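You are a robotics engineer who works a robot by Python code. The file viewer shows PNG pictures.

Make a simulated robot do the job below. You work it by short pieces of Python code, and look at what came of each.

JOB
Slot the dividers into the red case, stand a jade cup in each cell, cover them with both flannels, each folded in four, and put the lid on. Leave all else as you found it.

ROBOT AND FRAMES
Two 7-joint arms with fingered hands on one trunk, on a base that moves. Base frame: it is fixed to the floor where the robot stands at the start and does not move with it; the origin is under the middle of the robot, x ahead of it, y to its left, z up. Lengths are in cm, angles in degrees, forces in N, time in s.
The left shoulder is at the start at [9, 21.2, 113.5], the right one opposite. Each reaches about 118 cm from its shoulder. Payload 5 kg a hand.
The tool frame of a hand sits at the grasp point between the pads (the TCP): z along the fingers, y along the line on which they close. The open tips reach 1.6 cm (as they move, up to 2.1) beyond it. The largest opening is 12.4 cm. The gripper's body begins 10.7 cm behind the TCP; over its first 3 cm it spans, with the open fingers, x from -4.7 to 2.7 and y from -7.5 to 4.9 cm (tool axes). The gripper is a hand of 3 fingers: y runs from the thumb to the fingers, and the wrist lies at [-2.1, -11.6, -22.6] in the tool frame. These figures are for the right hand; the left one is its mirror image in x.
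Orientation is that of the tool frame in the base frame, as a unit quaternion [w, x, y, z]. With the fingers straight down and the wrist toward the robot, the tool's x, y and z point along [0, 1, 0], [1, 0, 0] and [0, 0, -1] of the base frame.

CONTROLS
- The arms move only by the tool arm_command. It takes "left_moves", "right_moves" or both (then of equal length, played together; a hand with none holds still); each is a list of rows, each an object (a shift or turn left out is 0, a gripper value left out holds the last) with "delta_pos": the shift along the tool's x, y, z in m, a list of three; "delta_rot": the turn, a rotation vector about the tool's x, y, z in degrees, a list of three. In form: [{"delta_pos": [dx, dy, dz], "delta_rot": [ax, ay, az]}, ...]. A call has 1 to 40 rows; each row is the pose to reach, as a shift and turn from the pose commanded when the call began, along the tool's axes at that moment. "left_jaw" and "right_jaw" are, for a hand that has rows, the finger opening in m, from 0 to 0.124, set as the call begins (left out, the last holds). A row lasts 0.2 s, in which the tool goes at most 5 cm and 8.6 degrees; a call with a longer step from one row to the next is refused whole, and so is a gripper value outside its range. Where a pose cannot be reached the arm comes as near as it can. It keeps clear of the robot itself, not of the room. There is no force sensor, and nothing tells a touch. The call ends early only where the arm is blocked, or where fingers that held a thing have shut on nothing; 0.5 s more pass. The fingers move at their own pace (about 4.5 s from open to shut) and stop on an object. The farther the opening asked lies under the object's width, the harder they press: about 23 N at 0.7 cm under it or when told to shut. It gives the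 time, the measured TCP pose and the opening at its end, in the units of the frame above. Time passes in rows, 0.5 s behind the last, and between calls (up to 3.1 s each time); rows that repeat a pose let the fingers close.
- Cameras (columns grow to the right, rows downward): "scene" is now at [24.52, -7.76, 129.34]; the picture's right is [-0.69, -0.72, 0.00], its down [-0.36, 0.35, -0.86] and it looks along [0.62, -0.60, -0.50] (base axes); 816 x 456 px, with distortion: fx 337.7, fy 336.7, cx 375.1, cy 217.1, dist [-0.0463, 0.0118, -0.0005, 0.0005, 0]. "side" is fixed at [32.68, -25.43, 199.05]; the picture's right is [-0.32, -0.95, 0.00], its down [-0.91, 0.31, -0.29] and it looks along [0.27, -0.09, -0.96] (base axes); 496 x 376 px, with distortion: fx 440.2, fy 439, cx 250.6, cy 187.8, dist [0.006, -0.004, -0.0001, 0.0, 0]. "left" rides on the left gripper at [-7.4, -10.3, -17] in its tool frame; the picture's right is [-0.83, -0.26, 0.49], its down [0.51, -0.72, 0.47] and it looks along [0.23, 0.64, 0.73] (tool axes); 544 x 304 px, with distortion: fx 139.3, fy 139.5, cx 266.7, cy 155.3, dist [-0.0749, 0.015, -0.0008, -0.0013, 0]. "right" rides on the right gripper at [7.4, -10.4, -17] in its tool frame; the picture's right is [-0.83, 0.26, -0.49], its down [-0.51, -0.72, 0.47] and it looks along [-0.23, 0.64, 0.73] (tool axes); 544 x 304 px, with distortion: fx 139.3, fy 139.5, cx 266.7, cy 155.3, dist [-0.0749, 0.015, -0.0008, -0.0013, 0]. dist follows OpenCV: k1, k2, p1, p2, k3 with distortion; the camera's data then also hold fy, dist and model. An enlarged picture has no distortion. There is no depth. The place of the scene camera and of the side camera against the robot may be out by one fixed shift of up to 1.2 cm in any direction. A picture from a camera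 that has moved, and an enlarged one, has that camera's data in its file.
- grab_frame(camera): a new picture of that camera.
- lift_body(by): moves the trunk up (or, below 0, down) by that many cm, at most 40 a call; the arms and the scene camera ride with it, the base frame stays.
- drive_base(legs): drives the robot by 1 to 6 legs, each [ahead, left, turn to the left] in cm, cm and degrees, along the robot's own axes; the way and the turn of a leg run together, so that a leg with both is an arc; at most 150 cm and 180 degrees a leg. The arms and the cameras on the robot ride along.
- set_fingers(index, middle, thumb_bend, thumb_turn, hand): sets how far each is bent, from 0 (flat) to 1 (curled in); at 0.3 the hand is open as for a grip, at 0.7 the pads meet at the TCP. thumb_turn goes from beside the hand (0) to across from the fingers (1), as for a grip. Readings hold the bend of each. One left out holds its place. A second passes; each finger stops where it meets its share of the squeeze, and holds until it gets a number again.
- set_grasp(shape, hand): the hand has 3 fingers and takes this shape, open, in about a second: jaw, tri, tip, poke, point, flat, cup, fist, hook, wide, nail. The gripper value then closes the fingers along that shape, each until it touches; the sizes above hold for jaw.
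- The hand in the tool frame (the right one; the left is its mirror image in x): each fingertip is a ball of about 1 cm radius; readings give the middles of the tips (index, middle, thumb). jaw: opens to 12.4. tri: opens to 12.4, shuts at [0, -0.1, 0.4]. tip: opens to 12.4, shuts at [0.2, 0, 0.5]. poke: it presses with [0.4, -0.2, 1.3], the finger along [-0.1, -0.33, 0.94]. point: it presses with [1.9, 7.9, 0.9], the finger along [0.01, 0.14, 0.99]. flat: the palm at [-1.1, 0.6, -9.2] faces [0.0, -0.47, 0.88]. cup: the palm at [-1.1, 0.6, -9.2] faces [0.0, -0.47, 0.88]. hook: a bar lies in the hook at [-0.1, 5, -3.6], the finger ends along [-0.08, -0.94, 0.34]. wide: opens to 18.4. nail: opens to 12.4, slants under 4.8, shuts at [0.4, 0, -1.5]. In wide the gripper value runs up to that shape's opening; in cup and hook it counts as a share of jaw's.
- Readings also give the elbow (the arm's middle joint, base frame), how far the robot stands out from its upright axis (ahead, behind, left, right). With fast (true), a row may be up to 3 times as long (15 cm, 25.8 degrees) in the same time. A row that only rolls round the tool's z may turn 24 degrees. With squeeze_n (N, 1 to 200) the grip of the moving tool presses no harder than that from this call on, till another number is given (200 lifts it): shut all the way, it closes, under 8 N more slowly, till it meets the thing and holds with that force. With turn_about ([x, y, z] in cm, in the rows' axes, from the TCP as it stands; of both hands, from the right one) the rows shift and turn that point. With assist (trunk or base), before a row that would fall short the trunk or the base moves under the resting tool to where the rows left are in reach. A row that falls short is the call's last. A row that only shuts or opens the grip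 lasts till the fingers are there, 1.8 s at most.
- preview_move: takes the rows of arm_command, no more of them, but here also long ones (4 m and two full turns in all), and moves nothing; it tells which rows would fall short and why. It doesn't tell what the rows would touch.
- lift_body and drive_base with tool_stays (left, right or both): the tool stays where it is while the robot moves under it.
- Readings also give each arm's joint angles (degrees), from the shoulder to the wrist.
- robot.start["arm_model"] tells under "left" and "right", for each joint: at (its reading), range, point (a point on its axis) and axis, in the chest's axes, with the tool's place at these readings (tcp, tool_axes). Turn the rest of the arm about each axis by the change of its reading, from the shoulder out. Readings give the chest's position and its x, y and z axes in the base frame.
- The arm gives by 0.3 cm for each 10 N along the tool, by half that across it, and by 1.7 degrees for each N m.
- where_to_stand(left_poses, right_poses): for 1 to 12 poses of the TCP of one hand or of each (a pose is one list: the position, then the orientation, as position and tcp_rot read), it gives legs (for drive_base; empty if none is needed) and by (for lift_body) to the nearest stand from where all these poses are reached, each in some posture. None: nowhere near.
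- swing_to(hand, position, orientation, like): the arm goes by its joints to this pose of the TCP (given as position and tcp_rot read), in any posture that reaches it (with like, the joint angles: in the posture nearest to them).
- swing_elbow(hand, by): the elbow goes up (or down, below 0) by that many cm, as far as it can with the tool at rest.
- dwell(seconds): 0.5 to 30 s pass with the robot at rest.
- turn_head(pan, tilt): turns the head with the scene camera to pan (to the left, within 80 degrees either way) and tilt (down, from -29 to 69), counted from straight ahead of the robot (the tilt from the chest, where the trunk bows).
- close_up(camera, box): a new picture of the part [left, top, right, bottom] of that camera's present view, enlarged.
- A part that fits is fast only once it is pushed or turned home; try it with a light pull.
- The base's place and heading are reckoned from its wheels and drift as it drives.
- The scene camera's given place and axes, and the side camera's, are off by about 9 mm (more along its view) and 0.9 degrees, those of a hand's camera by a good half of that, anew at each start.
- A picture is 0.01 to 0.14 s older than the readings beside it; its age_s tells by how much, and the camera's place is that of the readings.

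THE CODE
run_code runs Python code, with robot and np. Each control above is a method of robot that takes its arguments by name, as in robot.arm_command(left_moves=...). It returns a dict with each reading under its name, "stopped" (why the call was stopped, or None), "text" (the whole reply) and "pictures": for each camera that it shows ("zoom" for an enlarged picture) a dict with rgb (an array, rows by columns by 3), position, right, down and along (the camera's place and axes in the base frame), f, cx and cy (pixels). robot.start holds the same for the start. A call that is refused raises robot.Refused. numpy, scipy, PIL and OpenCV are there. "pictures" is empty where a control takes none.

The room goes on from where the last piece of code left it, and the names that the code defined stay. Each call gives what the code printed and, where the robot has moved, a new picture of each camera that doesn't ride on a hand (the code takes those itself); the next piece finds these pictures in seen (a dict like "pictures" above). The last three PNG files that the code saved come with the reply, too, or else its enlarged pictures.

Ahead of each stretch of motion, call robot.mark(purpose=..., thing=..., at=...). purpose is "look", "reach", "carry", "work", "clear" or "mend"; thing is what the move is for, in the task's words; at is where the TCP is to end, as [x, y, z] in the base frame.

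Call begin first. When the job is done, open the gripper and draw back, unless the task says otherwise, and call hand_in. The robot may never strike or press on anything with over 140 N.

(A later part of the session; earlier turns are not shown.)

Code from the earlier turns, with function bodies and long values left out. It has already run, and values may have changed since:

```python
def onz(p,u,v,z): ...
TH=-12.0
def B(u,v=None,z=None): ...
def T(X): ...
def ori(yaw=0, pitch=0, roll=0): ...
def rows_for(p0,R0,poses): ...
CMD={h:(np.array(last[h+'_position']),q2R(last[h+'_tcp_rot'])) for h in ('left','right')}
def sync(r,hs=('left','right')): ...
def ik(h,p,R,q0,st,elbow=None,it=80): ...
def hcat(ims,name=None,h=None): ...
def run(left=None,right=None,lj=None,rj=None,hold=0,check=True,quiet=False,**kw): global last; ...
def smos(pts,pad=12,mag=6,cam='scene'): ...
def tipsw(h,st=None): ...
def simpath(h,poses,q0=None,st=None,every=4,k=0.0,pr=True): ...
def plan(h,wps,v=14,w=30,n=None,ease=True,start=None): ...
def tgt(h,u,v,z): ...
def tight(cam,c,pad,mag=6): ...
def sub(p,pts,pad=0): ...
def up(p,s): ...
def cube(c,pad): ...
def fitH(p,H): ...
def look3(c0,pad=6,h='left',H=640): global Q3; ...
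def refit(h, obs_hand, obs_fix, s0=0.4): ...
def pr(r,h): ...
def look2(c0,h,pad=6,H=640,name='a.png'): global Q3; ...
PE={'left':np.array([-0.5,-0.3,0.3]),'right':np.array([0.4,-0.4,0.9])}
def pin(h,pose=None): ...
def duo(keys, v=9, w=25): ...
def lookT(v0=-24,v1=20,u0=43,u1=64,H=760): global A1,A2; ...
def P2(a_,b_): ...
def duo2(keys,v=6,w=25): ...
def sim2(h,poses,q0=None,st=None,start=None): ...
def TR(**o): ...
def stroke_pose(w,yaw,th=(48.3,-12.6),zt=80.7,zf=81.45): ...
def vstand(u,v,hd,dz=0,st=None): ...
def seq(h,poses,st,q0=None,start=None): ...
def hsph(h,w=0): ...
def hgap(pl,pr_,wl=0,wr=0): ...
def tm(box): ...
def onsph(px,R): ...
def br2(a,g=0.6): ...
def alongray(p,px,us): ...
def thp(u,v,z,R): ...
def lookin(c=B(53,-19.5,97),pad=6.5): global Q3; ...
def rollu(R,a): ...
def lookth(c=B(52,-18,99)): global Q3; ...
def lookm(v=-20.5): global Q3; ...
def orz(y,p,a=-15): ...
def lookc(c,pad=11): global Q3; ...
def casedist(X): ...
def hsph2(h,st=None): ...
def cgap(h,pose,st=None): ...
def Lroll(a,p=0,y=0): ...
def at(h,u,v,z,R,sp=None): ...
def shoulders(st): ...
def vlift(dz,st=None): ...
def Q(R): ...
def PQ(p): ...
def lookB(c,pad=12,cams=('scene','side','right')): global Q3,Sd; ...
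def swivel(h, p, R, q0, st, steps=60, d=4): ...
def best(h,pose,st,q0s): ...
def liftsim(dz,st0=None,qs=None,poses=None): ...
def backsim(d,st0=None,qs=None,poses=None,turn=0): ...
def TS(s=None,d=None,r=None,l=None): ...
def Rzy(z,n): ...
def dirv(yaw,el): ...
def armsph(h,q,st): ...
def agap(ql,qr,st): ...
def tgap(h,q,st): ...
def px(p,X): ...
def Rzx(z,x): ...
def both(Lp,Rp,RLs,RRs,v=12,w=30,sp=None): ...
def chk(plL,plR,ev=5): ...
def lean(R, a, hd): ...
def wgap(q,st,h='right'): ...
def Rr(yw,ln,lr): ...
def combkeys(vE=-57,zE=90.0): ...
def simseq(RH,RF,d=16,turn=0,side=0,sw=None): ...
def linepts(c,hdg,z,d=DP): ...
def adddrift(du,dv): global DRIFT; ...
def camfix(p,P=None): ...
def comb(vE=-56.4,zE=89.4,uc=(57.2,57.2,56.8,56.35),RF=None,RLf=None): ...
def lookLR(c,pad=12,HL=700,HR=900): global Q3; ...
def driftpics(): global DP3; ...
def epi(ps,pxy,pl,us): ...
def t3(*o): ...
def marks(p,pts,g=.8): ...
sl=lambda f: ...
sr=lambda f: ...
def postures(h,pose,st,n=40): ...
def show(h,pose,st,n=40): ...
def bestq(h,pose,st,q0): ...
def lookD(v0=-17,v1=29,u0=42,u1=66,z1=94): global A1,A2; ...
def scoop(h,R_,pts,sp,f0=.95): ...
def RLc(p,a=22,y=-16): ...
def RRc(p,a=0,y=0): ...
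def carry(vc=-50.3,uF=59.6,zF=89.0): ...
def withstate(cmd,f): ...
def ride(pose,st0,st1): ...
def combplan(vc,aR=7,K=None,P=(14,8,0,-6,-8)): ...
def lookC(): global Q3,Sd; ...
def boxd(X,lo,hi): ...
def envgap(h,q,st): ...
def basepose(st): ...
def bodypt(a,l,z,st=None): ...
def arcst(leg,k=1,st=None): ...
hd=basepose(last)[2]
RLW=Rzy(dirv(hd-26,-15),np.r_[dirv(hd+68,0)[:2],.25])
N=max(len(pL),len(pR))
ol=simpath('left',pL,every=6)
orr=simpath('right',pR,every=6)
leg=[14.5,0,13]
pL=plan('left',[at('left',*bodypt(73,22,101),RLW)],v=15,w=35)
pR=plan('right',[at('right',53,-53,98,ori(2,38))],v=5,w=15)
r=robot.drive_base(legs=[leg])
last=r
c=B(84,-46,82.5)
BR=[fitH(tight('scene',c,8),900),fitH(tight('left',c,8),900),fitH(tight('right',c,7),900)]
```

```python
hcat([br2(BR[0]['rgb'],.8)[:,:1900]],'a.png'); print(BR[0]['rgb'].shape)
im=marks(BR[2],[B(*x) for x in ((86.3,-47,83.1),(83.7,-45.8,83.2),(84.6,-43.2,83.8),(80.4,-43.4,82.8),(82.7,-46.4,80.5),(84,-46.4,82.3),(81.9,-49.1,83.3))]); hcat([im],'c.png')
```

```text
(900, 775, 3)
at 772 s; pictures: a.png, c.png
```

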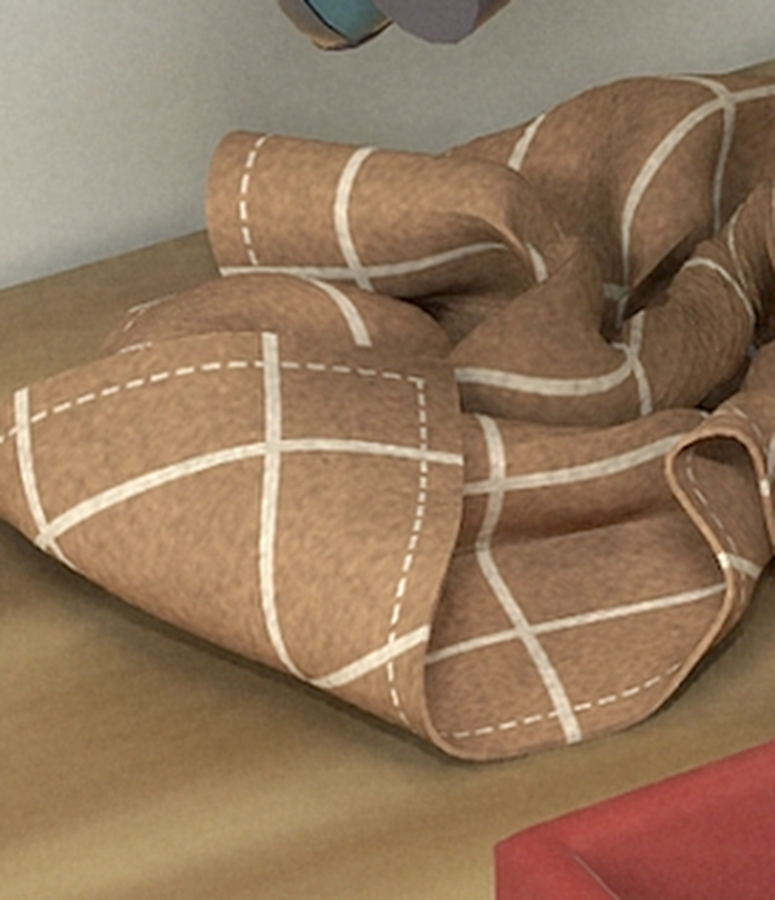

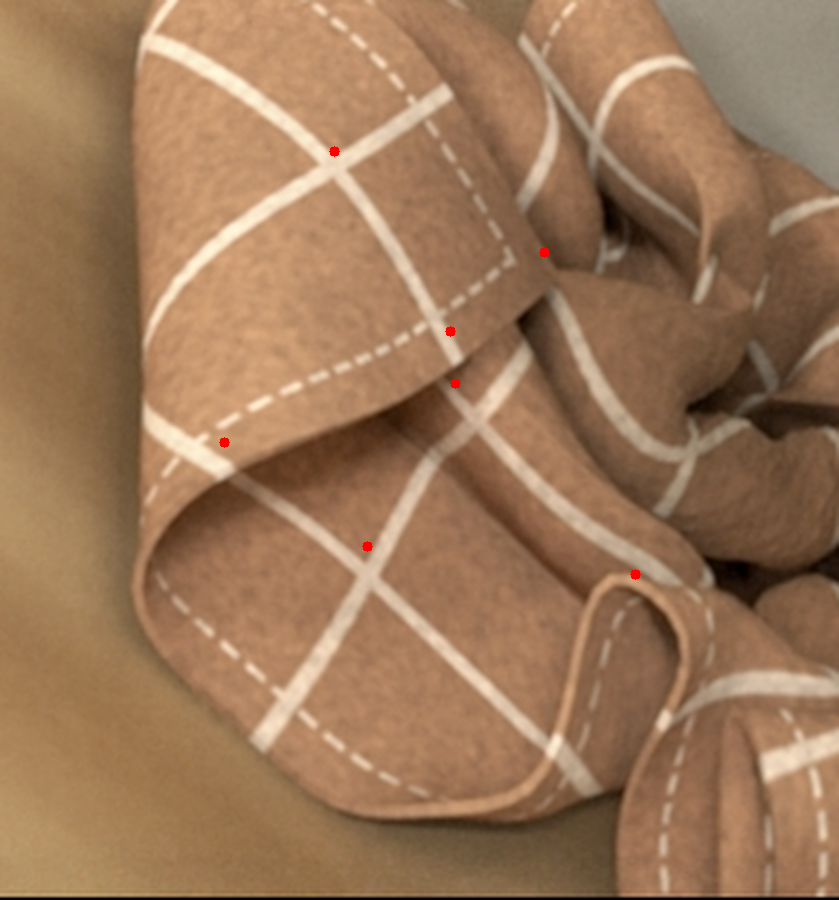

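```python
RB2=ori(54,13); thc=np.array([0.05,-1.1,0.4])
def byth(h,p,R_,th,sp=None): return at(h,*(np.array(p)-T(R_@(th-PE[h]))),R_,sp)
pl=plan('right',[at('right',79.3,-43,93,ori(28,30)),at('right',80.5,-45.5,87.5,ori(48,18)),byth('right',(80.5,-46.9,83.0),RB2,thc,5)],v=8,w=25)
o=simpath('right',pl,every=4)
E=[envgap('right',q,last) for q,_ in o]; print({k:min(e[k] for e in E) for k in E[0]})
print(robot.preview_move(right_moves=rows_for(*CMD['right'],pl+plan('right',[byth('right',(84.3,-44.4,85),ori(52,18),thc)],start=pl[-1])))['text'][:100])
```

```text
3 [ 79. -44.  95.] [ 73  27 -17  86  64 -54 -26] m 50 e 0.0 elb [ 20. -52.  89.] wr [ 60. -54. 108.]
   7 [ 81. -46.  90.] [ 82  26 -21  67  78 -67 -48] m 48 e 0.0 elb [ 25. -52.  94.] wr [ 67. -60. 107.]
   11 [ 81. -47.  86.] [ 89  23 -26  50  81 -76 -63] m 39 e 0.0 elb [ 29. -51.  98.] wr [ 72. -62. 105.]
   15 [ 81. -47.  84.] [ 92  21 -28  44  81 -78 -68] m 37 e 0.0 elb [ 31. -50. 100.] wr [ 73. -62. 103.]
{'case': (0.4, 5), 'sh1': (3.7, 13), 'lid': (6.2, 13), 'sh2': (33.9, 13), 'wall': (1.1, 13), 'back': (10.0, 15)}
every row is in reach
right fingertips at the last pose, as now bent (base frame): [[75.3, -59.4, 86
at 772 s; pictures: scene, side
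```

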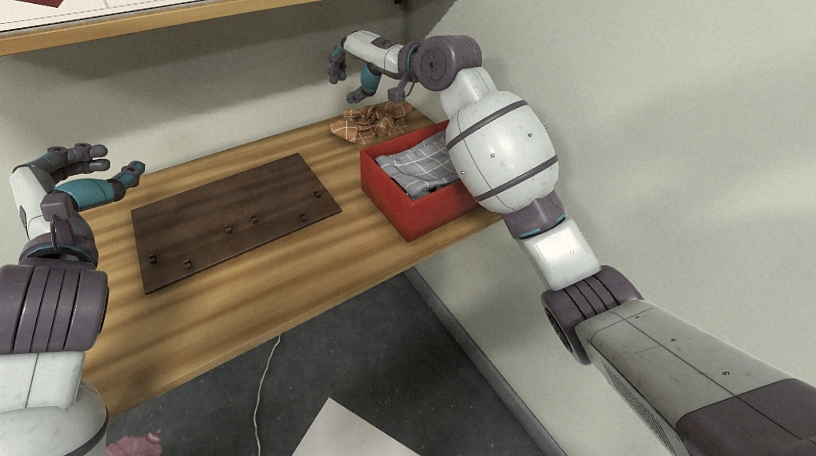

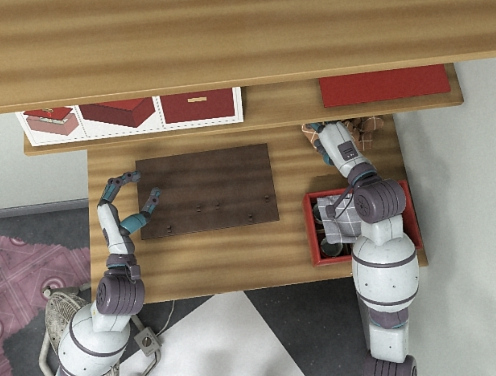

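```python
RB2=ori(45,10)
pl=plan('right',[at('right',80,-42.5,93.3,ori(26,27)),at('right',81,-44.8,87.8,ori(41,14)),byth('right',(80.4,-46.4,83.2),RB2,thc,5)],v=8,w=25)
o=simpath('right',pl,every=5)
E=[envgap('right',q,last) for q,_ in o]; m={k:min(e[k] for e in E) for k in E[0]}; print(m)
if min(v[0] for v in m.values())>0.9:
    r=robot.set_fingers(index=.3,middle=.3,thumb_bend=.70,hand='right'); last=r; pr(r,'right')
    r=run(right=pl); print(envgap('right',last['right_joint angles'],last),T(tipsw('right')))
    c=B(83,-45,83)
    Q3=[fitH(tight('scene',c,7),900),fitH(tight('left',c,6),800),fitH(tight('right',c,6),900)]
    for p,n in zip(Q3,'abc'): hcat([marks(p,list(tipsw('right')))[:,:1900]],n+'.png')
```

```text
4 [ 81. -44.  94.] [ 77  27 -20  80  65 -59 -28] m 50 e 0.0 elb [ 22. -52.  91.] wr [ 63. -55. 109.]
   9 [ 82. -46.  87.] [ 87  24 -26  58  74 -72 -49] m 43 e 0.0 elb [ 28. -51.  97.] wr [ 71. -59. 107.]
   14 [ 81. -47.  84.] [ 88  23 -28  53  74 -74 -55] m 41 e 0.0 elb [ 29. -50.  97.] wr [ 72. -59. 104.]
{'case': (0.9, 4), 'sh1': (2.5, 13), 'lid': (5.0, 13), 'sh2': (33.1, 13), 'wall': (3.7, 13), 'back': (9.4, 15)}
at 772 s; pictures: none, as the robot has not moved
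```

```python
pl=plan('right',[at('right',80.3,-42.8,92.6,ori(26,27)),at('right',81.3,-44.8,87.6,ori(41,14)),byth('right',(80.6,-46.3,83.3),RB2,thc,5)],v=7,w=22)
r=robot.set_fingers(index=.3,middle=.3,thumb_bend=.70,hand='right'); last=r; pr(r,'right')
r=run(right=pl); print(envgap('right',last['right_joint angles'],last),T(tipsw('right')))
c=B(83,-45,83)
Q3=[fitH(tight('scene',c,7),900),fitH(tight('left',c,6),800),fitH(tight('right',c,6),900)]
for p,n in zip(Q3,'abc'): hcat([marks(p,list(tipsw('right')))[:,:1900]],n+'.png')
```

```text
773.9 [ 77.83 -42.02  98.51] 6.01 [0.33, 0.3, 0.74, 1.0] [[0.83, 6.38, 0.57], [-1.6, 7.19, 0.45], [0.12, -1.03, 0.38]]
t 777.6 None
right T [ 81.66 -46.78  84.13] err [ 0.05 -0.09 -0.05] 0.2 open 6.34 q [ 88  22 -27  52  73 -74 -55] elb [ 29. -50.  97.]
  tips [[0.87, 6.89, 0.46], [-1.6, 7.19, 0.45], [0.09, -0.91, 0.37]] [0.31, 0.3, 0.73, 1.0]
{'case': (0.9, 4), 'sh1': (4.7, 13), 'lid': (7.0, 13), 'sh2': (37.4, 13), 'wall': (3.8, 13), 'back': (9.3, 15)} [[ 85.66 -40.26  84.56]
 [ 87.61 -41.8   84.62]
 [ 80.75 -46.23  83.31]]
at 778 s; pictures: scene, side, a.png, b.png, c.png
```

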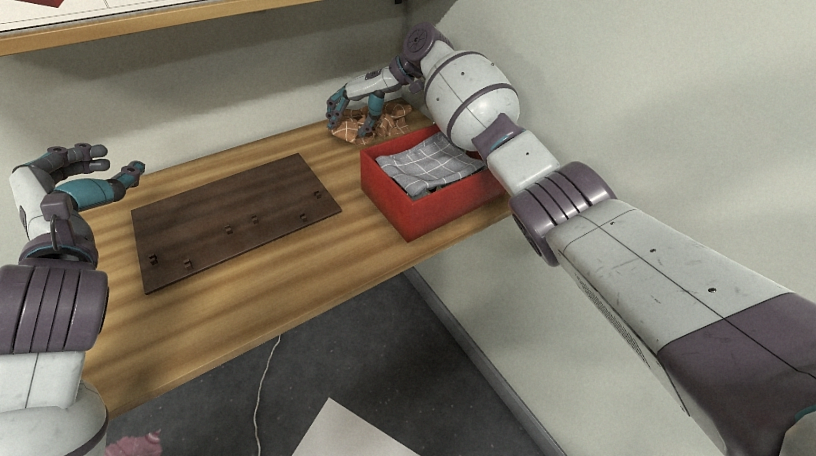

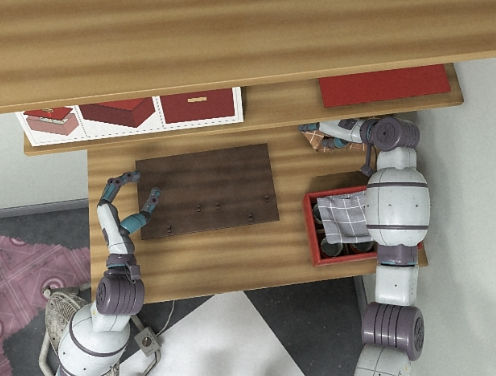

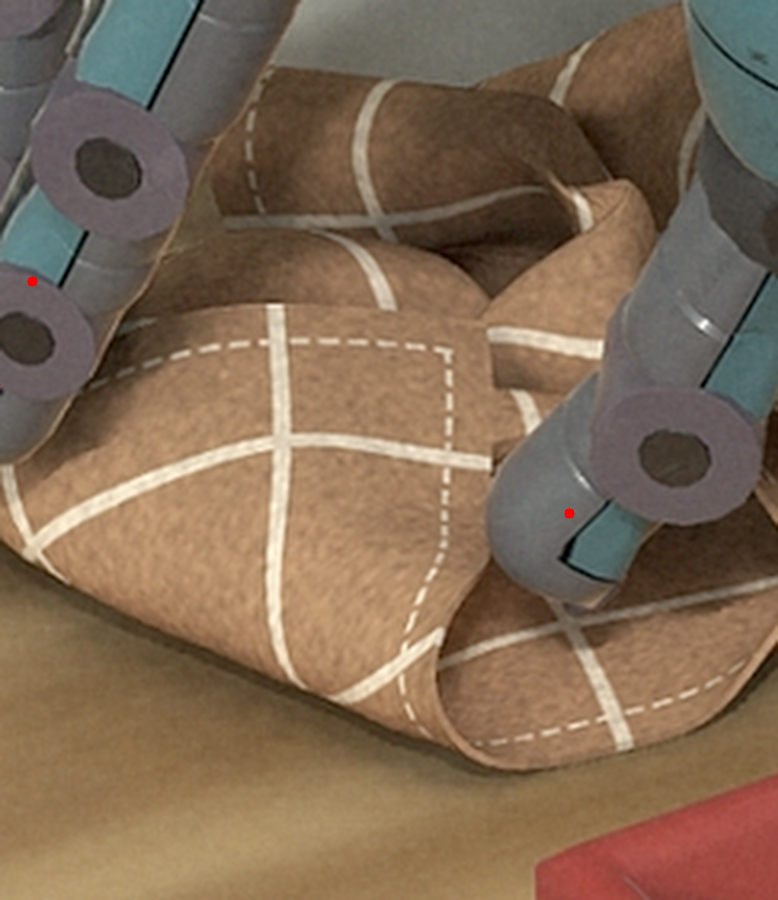

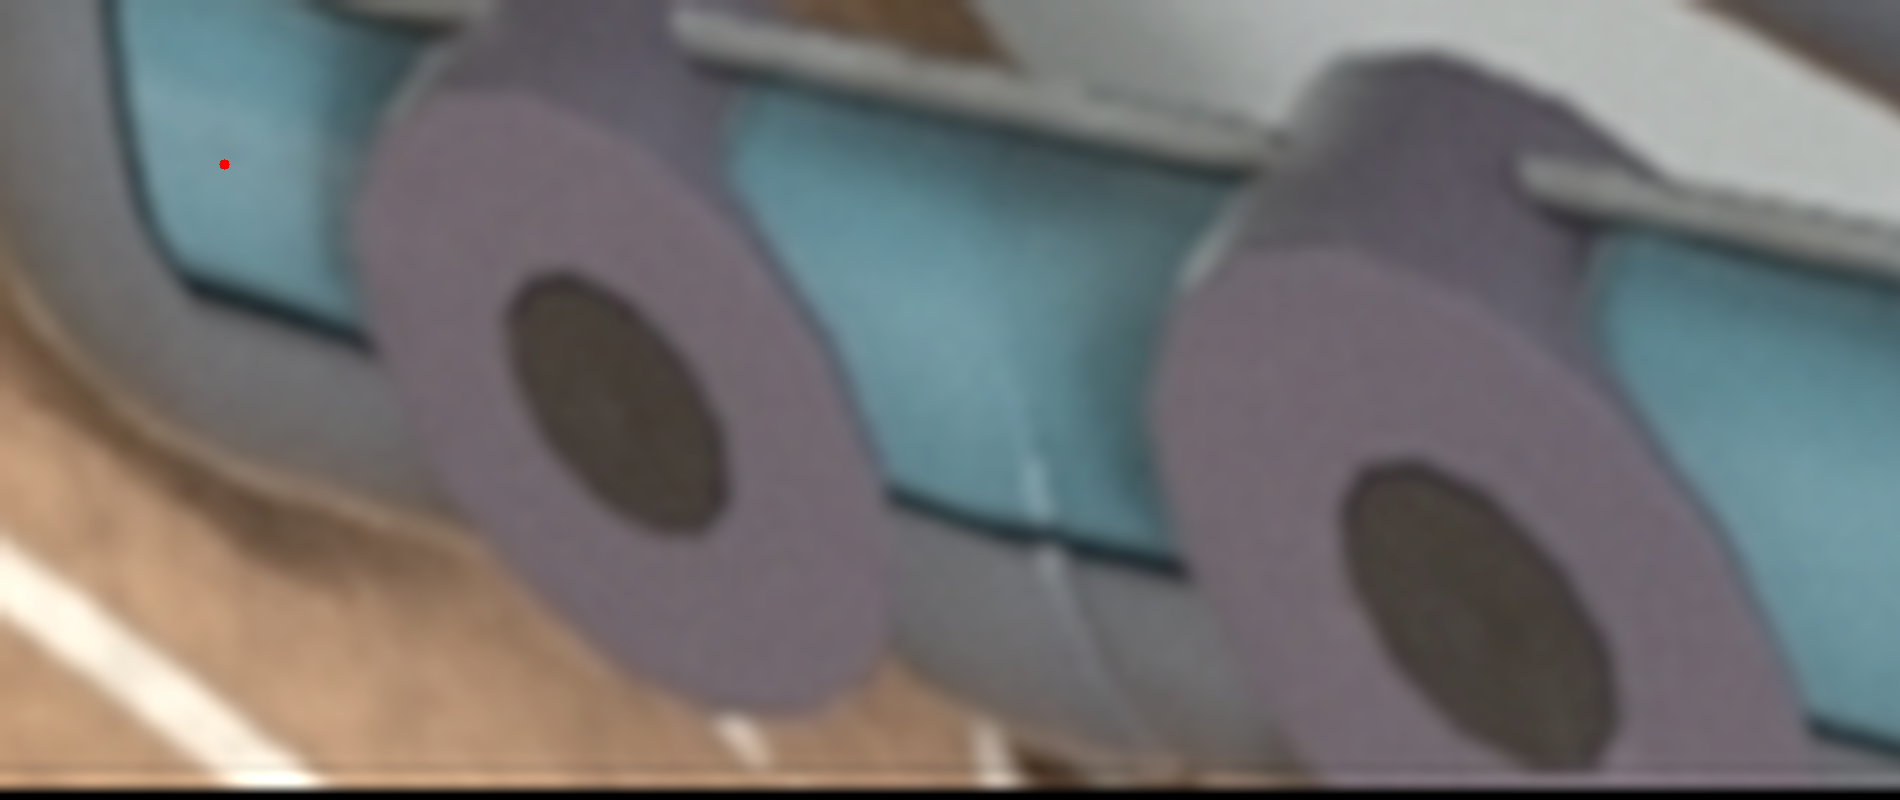

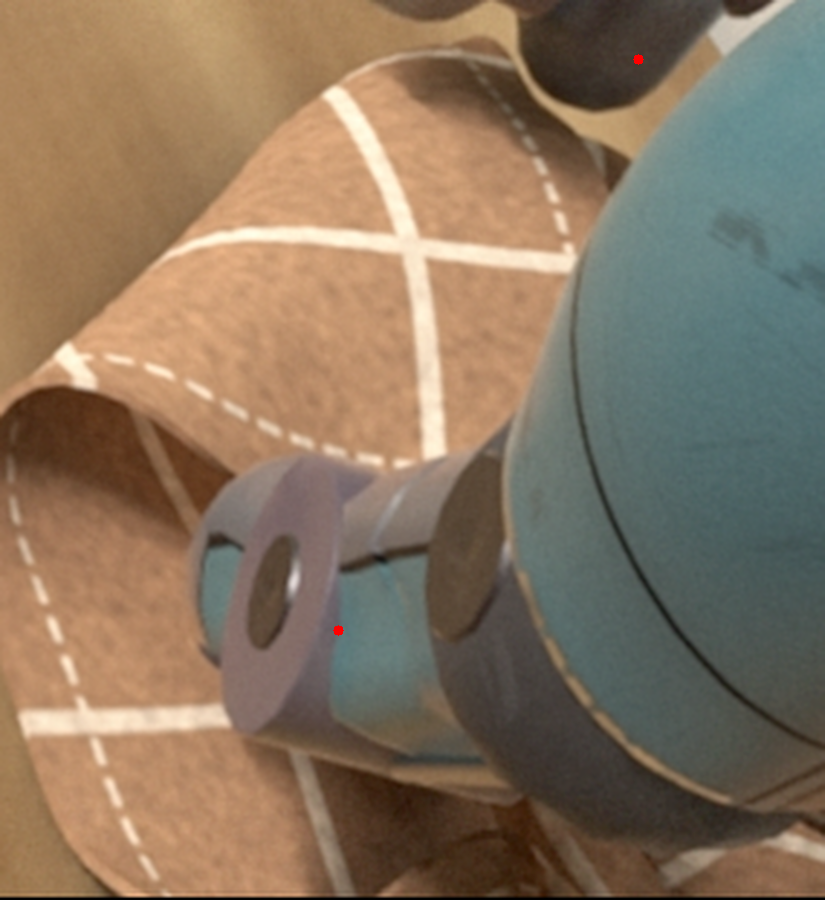

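```python
for nm,s,rr in (('L2 edge',(440,636),(92,386)),('cross',(281,440),(413,247)),('L1 hem',(447,457),(434,461)),('floor hem',(626,748),(22,722)),('H2xL1',(33,549),(333,92))):
    print(nm,TR(s=s,r=rr),TR(s=s,r=np.array(rr)+[45,0]))
print(alongray(camfix(Q3[0]),(555,525),(80.3,80.75,81.2)))
```

```text
L2 edge (array([ 79.4, -43.4,  83.2]), [0.1, 0.1]) (array([ 79.8, -43.6,  83.1]), [0.25, 0.25])
cross (array([ 83.2, -43.2,  84.2]), [0.05, 0.05]) (array([ 83.6, -43.3,  84. ]), [0.22, 0.22])
L1 hem (array([ 82.3, -45.2,  83.7]), [0.09, 0.09]) (array([ 82.8, -45.4,  83.6]), [0.25, 0.25])
floor hem (array([ 78.5, -45.6,  81.2]), [0.16, 0.16]) (array([ 79. , -45.8,  81. ]), [0.28, 0.28])
H2xL1 (array([ 85.3, -40.4,  82.3]), [0.1, 0.1]) (array([ 85.8, -40.5,  82.1]), [0.31, 0.31])
[array([ 80.3, -45.8,  83.5]), array([ 80.8, -46. ,  83.2]), array([ 81.2, -46.3,  82.9])]
at 778 s; pictures: none, as the robot has not moved
```

```python
r=robot.set_fingers(index=.12,middle=.12,hand='right'); last=r; pr(r,'right')
thc=np.array(r['right_fingertips'][2])
W=[((80.4,-46.3,82.0),RB2,4),((81.1,-45.3,81.8),RB2,3),((81.95,-44.15,81.85),RB2,3),((82.2,-44.2,83.6),ori(45,12),3),((83.3,-44.9,85.0),ori(44,16),3)]
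pl=plan('right',[byth('right',p,R_,thc,s) for p,R_,s in W])
o=simpath('right',pl,every=50); E=[envgap('right',q,last) for q,_ in o]; m={k:min(e[k] for e in E) for k in E[0]}; print(m)
r=run(right=pl); print(T(tipsw('right')))
c=B(83.5,-44.5,84.5)
Q3=[fitH(tight('scene',c,7),900),None,fitH(tight('right',c,6),900)]
for p,n in zip(Q3,'abc'):
    if p is not None: hcat([br2(p['rgb'],.8)[:,:1900]],n+'.png')
```

```text
779.0 [ 81.62 -46.81  84.1 ] 7.41 [0.25, 0.14, 0.73, 1.0] [[1.06, 7.86, 0.08], [-1.45, 10.54, -0.52], [0.09, -0.91, 0.37]]
   14 [ 84. -46.  86.] [ 89  20 -24  50  75 -71 -57] m 43 e 0.0 elb [ 31. -49.  98.] wr [ 73. -59. 104.]
{'case': (0.0, 4), 'sh1': (4.6, 13), 'lid': (6.8, 13), 'sh2': (37.4, 13), 'wall': (3.7, 13), 'back': (7.3, 15)}
t 782.5 None
right T [ 84.17 -45.65  85.82] err [-0.01 -0.15 -0.09] 0.5 open 9.75 q [ 89  20 -24  49  75 -72 -58] elb [ 31. -49.  98.]
  tips [[1.37, 10.29, -1.37], [-1.47, 10.92, -0.61], [0.13, -0.76, 0.35]] [0.1, 0.12, 0.76, 1.0]
[[ 89.8  -36.95  89.62]
 [ 92.36 -38.42  89.04]
 [ 83.36 -44.92  84.98]]
at 782 s; pictures: scene, side, a.png, c.png
```

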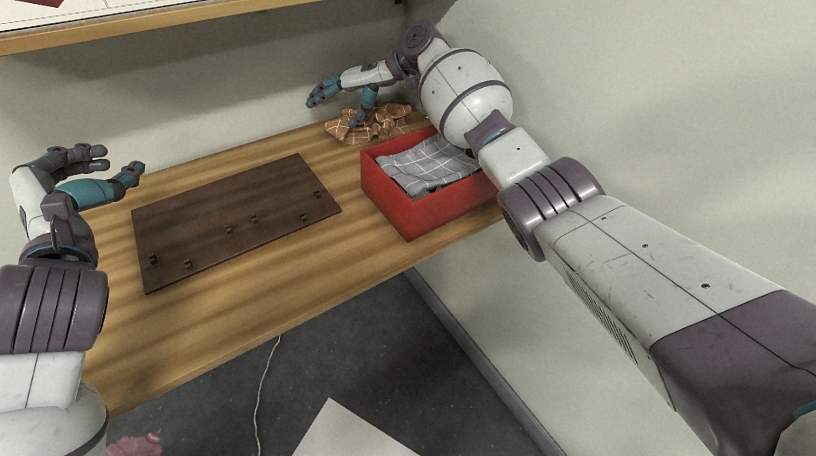

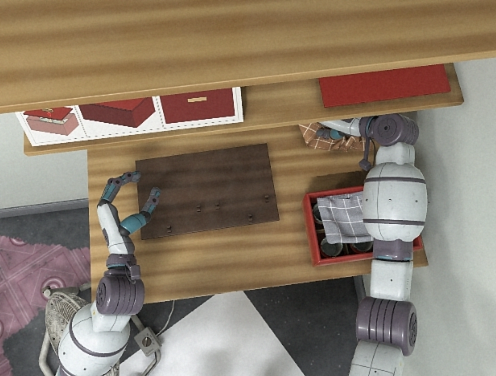

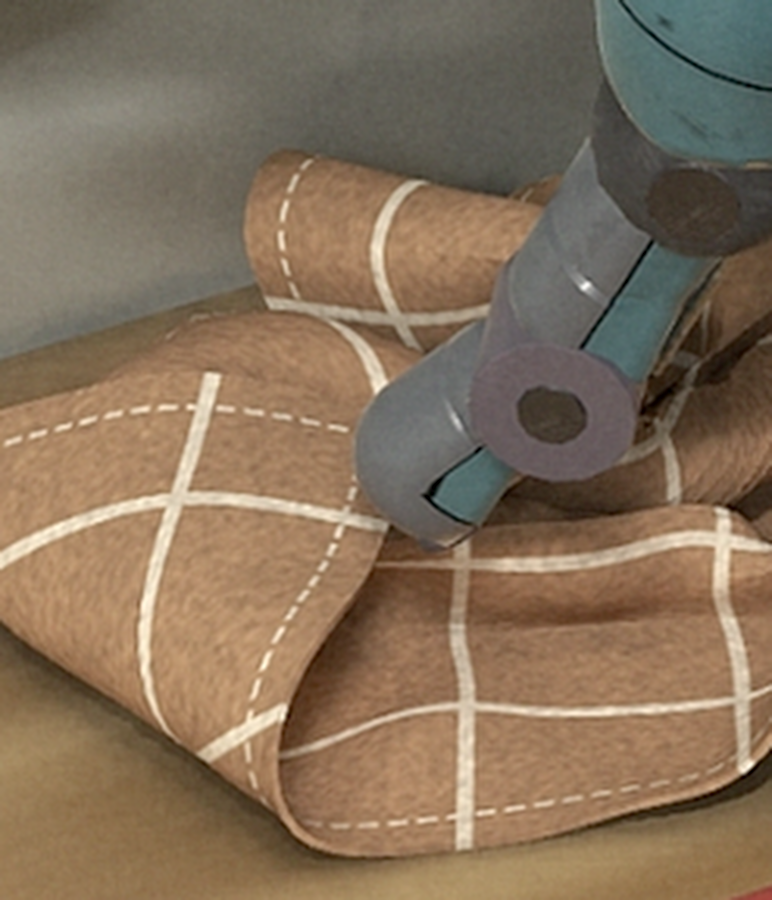

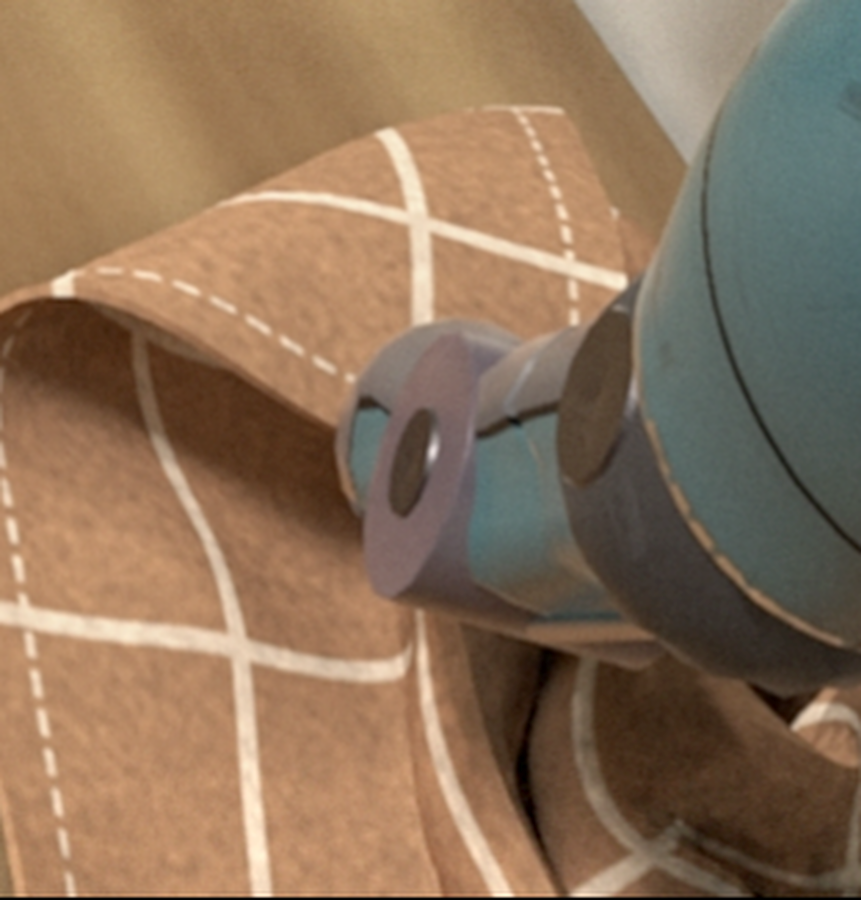

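```python
for nm,s,rr in (('L2 edge',(283,712),(60,292)),('cross',(178,498),(421,223)),('floor x',(466,707),(240,650)),('floor hem',(465,815),(25,615)),('H1 short',(211,375),(627,282)),('H1 hem',(204,407),(571,265))):
    print(nm,TR(s=s,r=rr),TR(s=s,r=np.array(rr)+[45,0]))
print('L1 edge',alongray(camfix(Q3[0]),(388,527),(83,83.5,84,84.5)))
print('mid edge',alongray(camfix(Q3[0]),(335,618),(81.5,82,82.5)))
print('ridge x',alongray(camfix(Q3[0]),(461,564),(83,83.5,84,84.5)))
print('thumb',alongray(camfix(Q3[0]),(422,466),(83,83.4,83.8)),px(Q3[0],tipsw('right')[2]),px(Q3[2],tipsw('right')[2]))
p=fitH(tight('side',B(83,-44,82),8),800); hcat([marks(p,list(tipsw('right')))],'b.png'); Sd=p
driftpics()
```

```text
L2 edge (array([ 81.3, -41.3,  83.3]), [0.12, 0.12]) (array([ 81.7, -41.4,  83.1]), [0.27, 0.27])
cross (array([ 85.3, -41.9,  84.2]), [0.11, 0.11]) (array([ 85.8, -42.1,  84.1]), [0.29, 0.29])
floor x (array([ 82.6, -44.8,  81.4]), [0.17, 0.17]) (array([ 83.2, -44.9,  81.1]), [0.31, 0.31])
floor hem (array([ 80.7, -43.6,  81.2]), [0.18, 0.18]) (array([ 81.2, -43.8,  80.9]), [0.31, 0.31])
H1 short (array([ 87.1, -43.4,  84.7]), [0.11, 0.11]) (array([ 87.7, -43.6,  84.6]), [0.3, 0.3])
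H1 hem (array([ 86.6, -43. ,  84.6]), [0.11, 0.11]) (array([ 87.1, -43.2,  84.5]), [0.3, 0.3])
L1 edge [array([ 83. , -44. ,  84.2]), array([ 83.5, -44.2,  83.8]), array([ 84. , -44.5,  83.5]), array([ 84.5, -44.7,  83.1])]
mid edge [array([ 81.5, -42.3,  84.1]), array([ 82. , -42.6,  83.8]), array([ 82.5, -42.8,  83.4])]
ridge x [array([ 83. , -45.1,  83.2]), array([ 83.5, -45.3,  82.9]), array([ 84. , -45.6,  82.5]), array([ 84.5, -45.9,  82.2])]
thumb [array([ 83. , -44.5,  85. ]), array([ 83.4, -44.8,  84.7]), array([ 83.8, -45. ,  84.4])] [433. 445.] [480. 482.]
[360. 175.] [400. 270.] [360. 390.]
at 782 s; pictures: b.png, a.png
```

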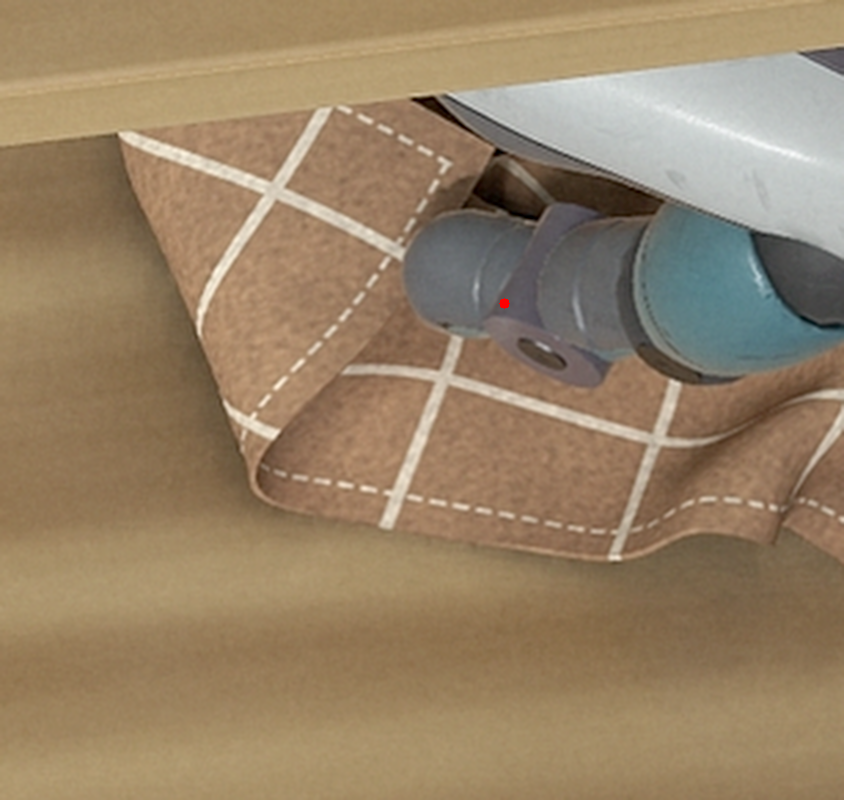

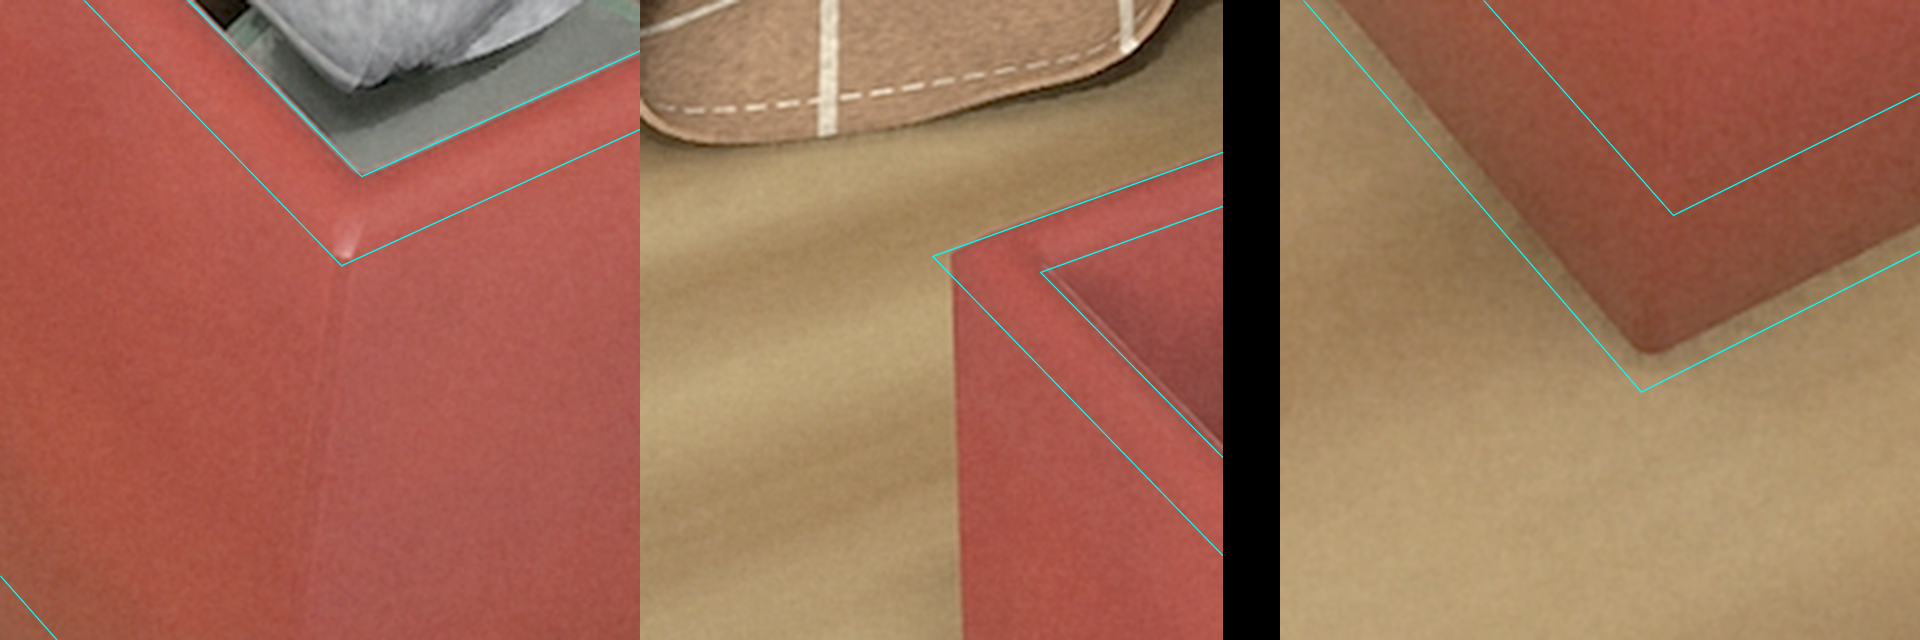

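```python
for nm,s,d_ in (('thumb',(422,466),(462,268)),('L2 edge',(283,712),(277,434)),('cross',(178,498),(274,190)),('floor x',(466,707),(445,378)),('floor hem',(465,815),(397,494)),('L1 hem',(346,519),(399,250)),('joint',(552,415),(541,351))):
    print(nm,TS(s=s,d=d_))
print('corner',T(onz(camfix(Sd),495,153,84)).round(1),'mid edge',T(onz(camfix(Sd),362,350,83.5)).round(1),T(tipsw('right')[2]))
```

```text
thumb (array([ 84.3, -44.8,  84.2]), [0.35, 0.35])
L2 edge (array([ 82.3, -41.5,  82.5]), [0.34, 0.34])
cross (array([ 86.5, -42. ,  83.4]), [0.39, 0.39])
floor x (array([ 83.7, -45. ,  80.5]), [0.36, 0.36])
floor hem (array([ 81.7, -43.8,  80.3]), [0.38, 0.38])
L1 hem (array([ 85.2, -44. ,  83.1]), [0.35, 0.35])
joint (array([ 81.8, -45.5,  86. ]), [0.39, 0.39])
corner [ 86.6 -45.5  84. ] mid edge [ 83.4 -42.7  83.5] [ 83.36 -44.92  84.98]
at 782 s; pictures: none, as the robot has not moved
```

```python
DL=np.array([0.9,0.1,-0.7]); thc=np.array(last['right_fingertips'][2]); RB2=ori(43,13)
W=[((82.3,-44.1,84.0),ori(44,14),5),((81.6,-43.8,82.7),RB2,4),((82.2,-43.3,81.95),RB2,3),((83.95,-41.75,82.0),RB2,3),((84.2,-41.9,83.9),ori(43,15),3)]
pl=plan('right',[byth('right',np.array(p)-DL,R_,thc,s) for p,R_,s in W])
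o=simpath('right',pl,every=50); E=[envgap('right',q,last) for q,_ in o]; m={k:min(e[k] for e in E) for k in E[0]}; print(m)
robot.mark(purpose='mend',thing='brown flannel corner',at=list(pl[-1][0]))
r=run(right=pl); print(T(tipsw('right')))
def lookBr(c,pad=7):
    global Q3,Sd
    for _ in range(6): robot.grab_frame(camera='side')
    Q3=[fitH(tight('scene',c,pad),900),None,fitH(tight('right',c,pad-1),900)]; Sd=fitH(tight('side',c,pad+1),800)
    for p,n in ((Q3[0],'a'),(Sd,'b'),(Q3[2],'c')): hcat([br2(p['rgb'],.8)[:,:1900]],n+'.png')
lookBr(B(84,-42.5,83.5))
```

```text
15 [ 84. -43.  85.] [ 87  20 -25  54  73 -70 -53] m 43 e 0.0 elb [ 30. -48.  96.] wr [ 73. -56. 104.]
{'case': (-0.9, 4), 'sh1': (4.5, 13), 'lid': (6.8, 13), 'sh2': (37.2, 13), 'wall': (3.9, 13), 'back': (7.2, 15)}
t 786.2 None
right T [ 84.18 -42.86  85.37] err [ 0.06 -0.14 -0.06] 0.3 open 9.69 q [ 88  20 -26  54  74 -70 -52] elb [ 30. -49.  97.]
  tips [[1.37, 10.29, -1.37], [-1.47, 10.92, -0.61], [0.16, -0.77, 0.19]] [0.11, 0.12, 0.73, 1.0]
[[ 90.04 -34.28  89.04]
 [ 92.55 -35.81  88.46]
 [ 83.3  -42.15  84.69]]
at 786 s; pictures: scene, side, a.png, b.png, c.png
```

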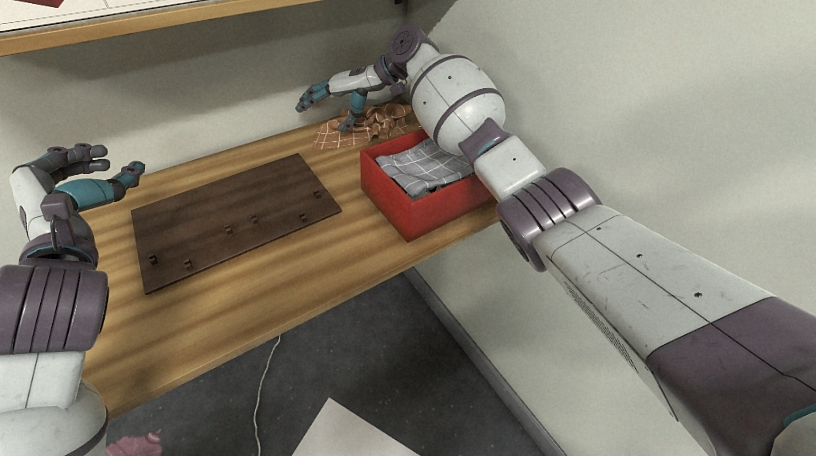

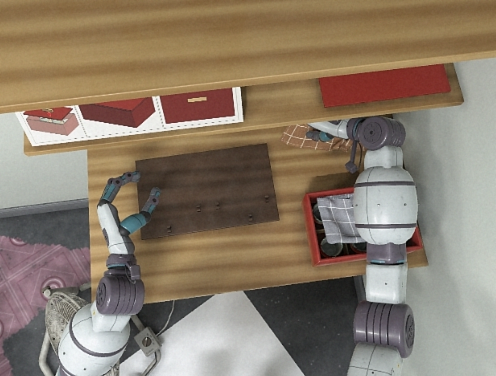

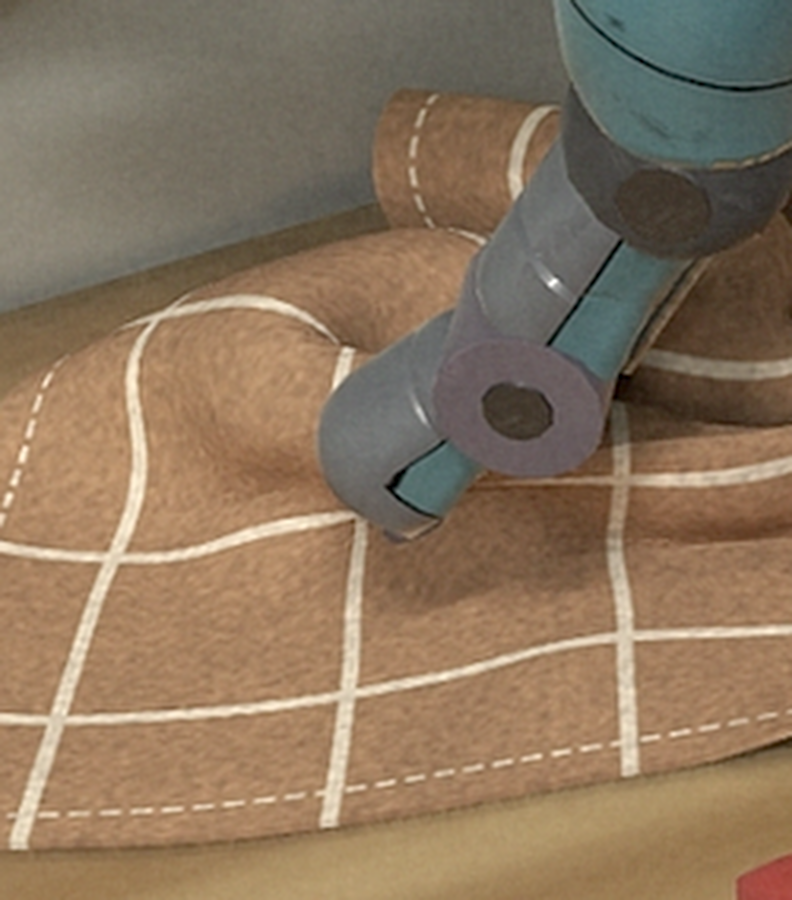

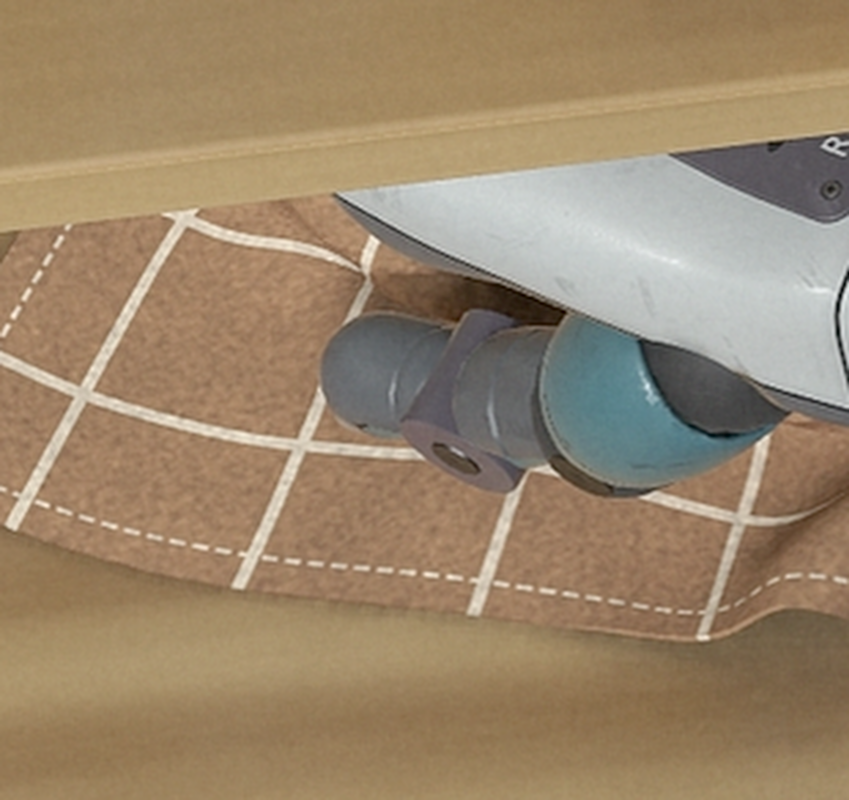

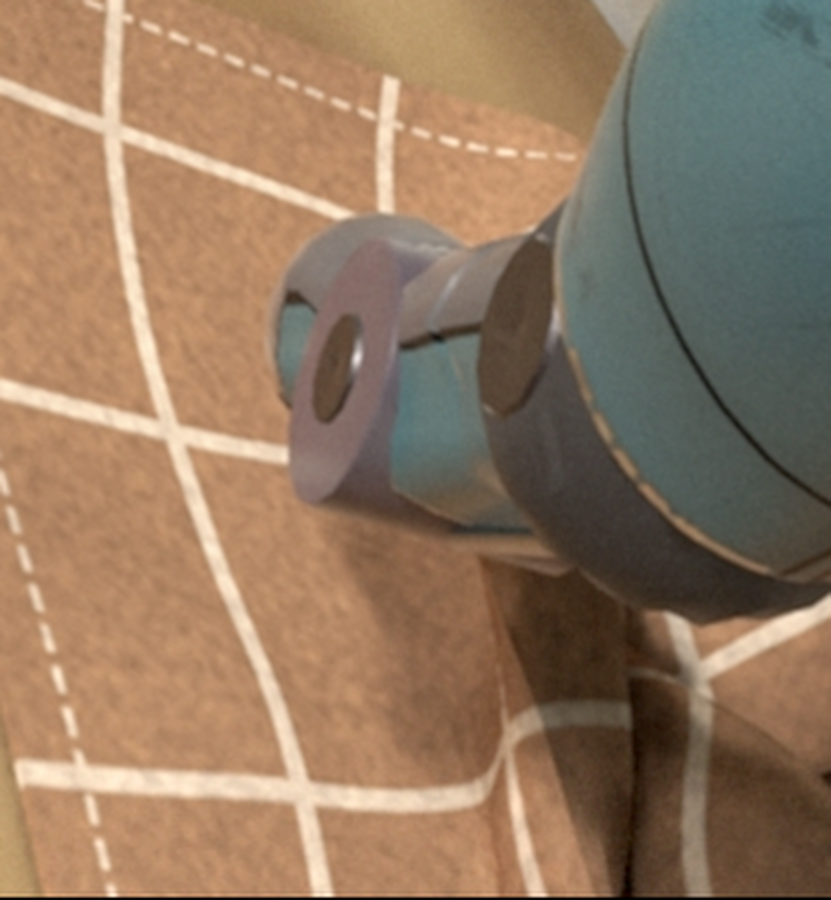

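```python
area=[B(77,-30,80.5),B(77,-63,80.5),B(93,-30,84),B(93,-63,84)]
A1=sub(smos(area,6,5),area,12);A2=sub(smos(area,6,5,'side'),area,12)
A1=up(A1,1600/A1['rgb'].shape[1]);A2=up(A2,1500/A2['rgb'].shape[1])
hcat([br2(A1['rgb'],.8)],'a.png');hcat([br2(A2['rgb'],.8)],'b.png')
QR=fitH(tight('right',B(85,-38,81),7),800); hcat([br2(QR['rgb'],.8)[:,:1900]],'c.png')
```

```text
at 786 s; pictures: a.png, b.png, c.png
```

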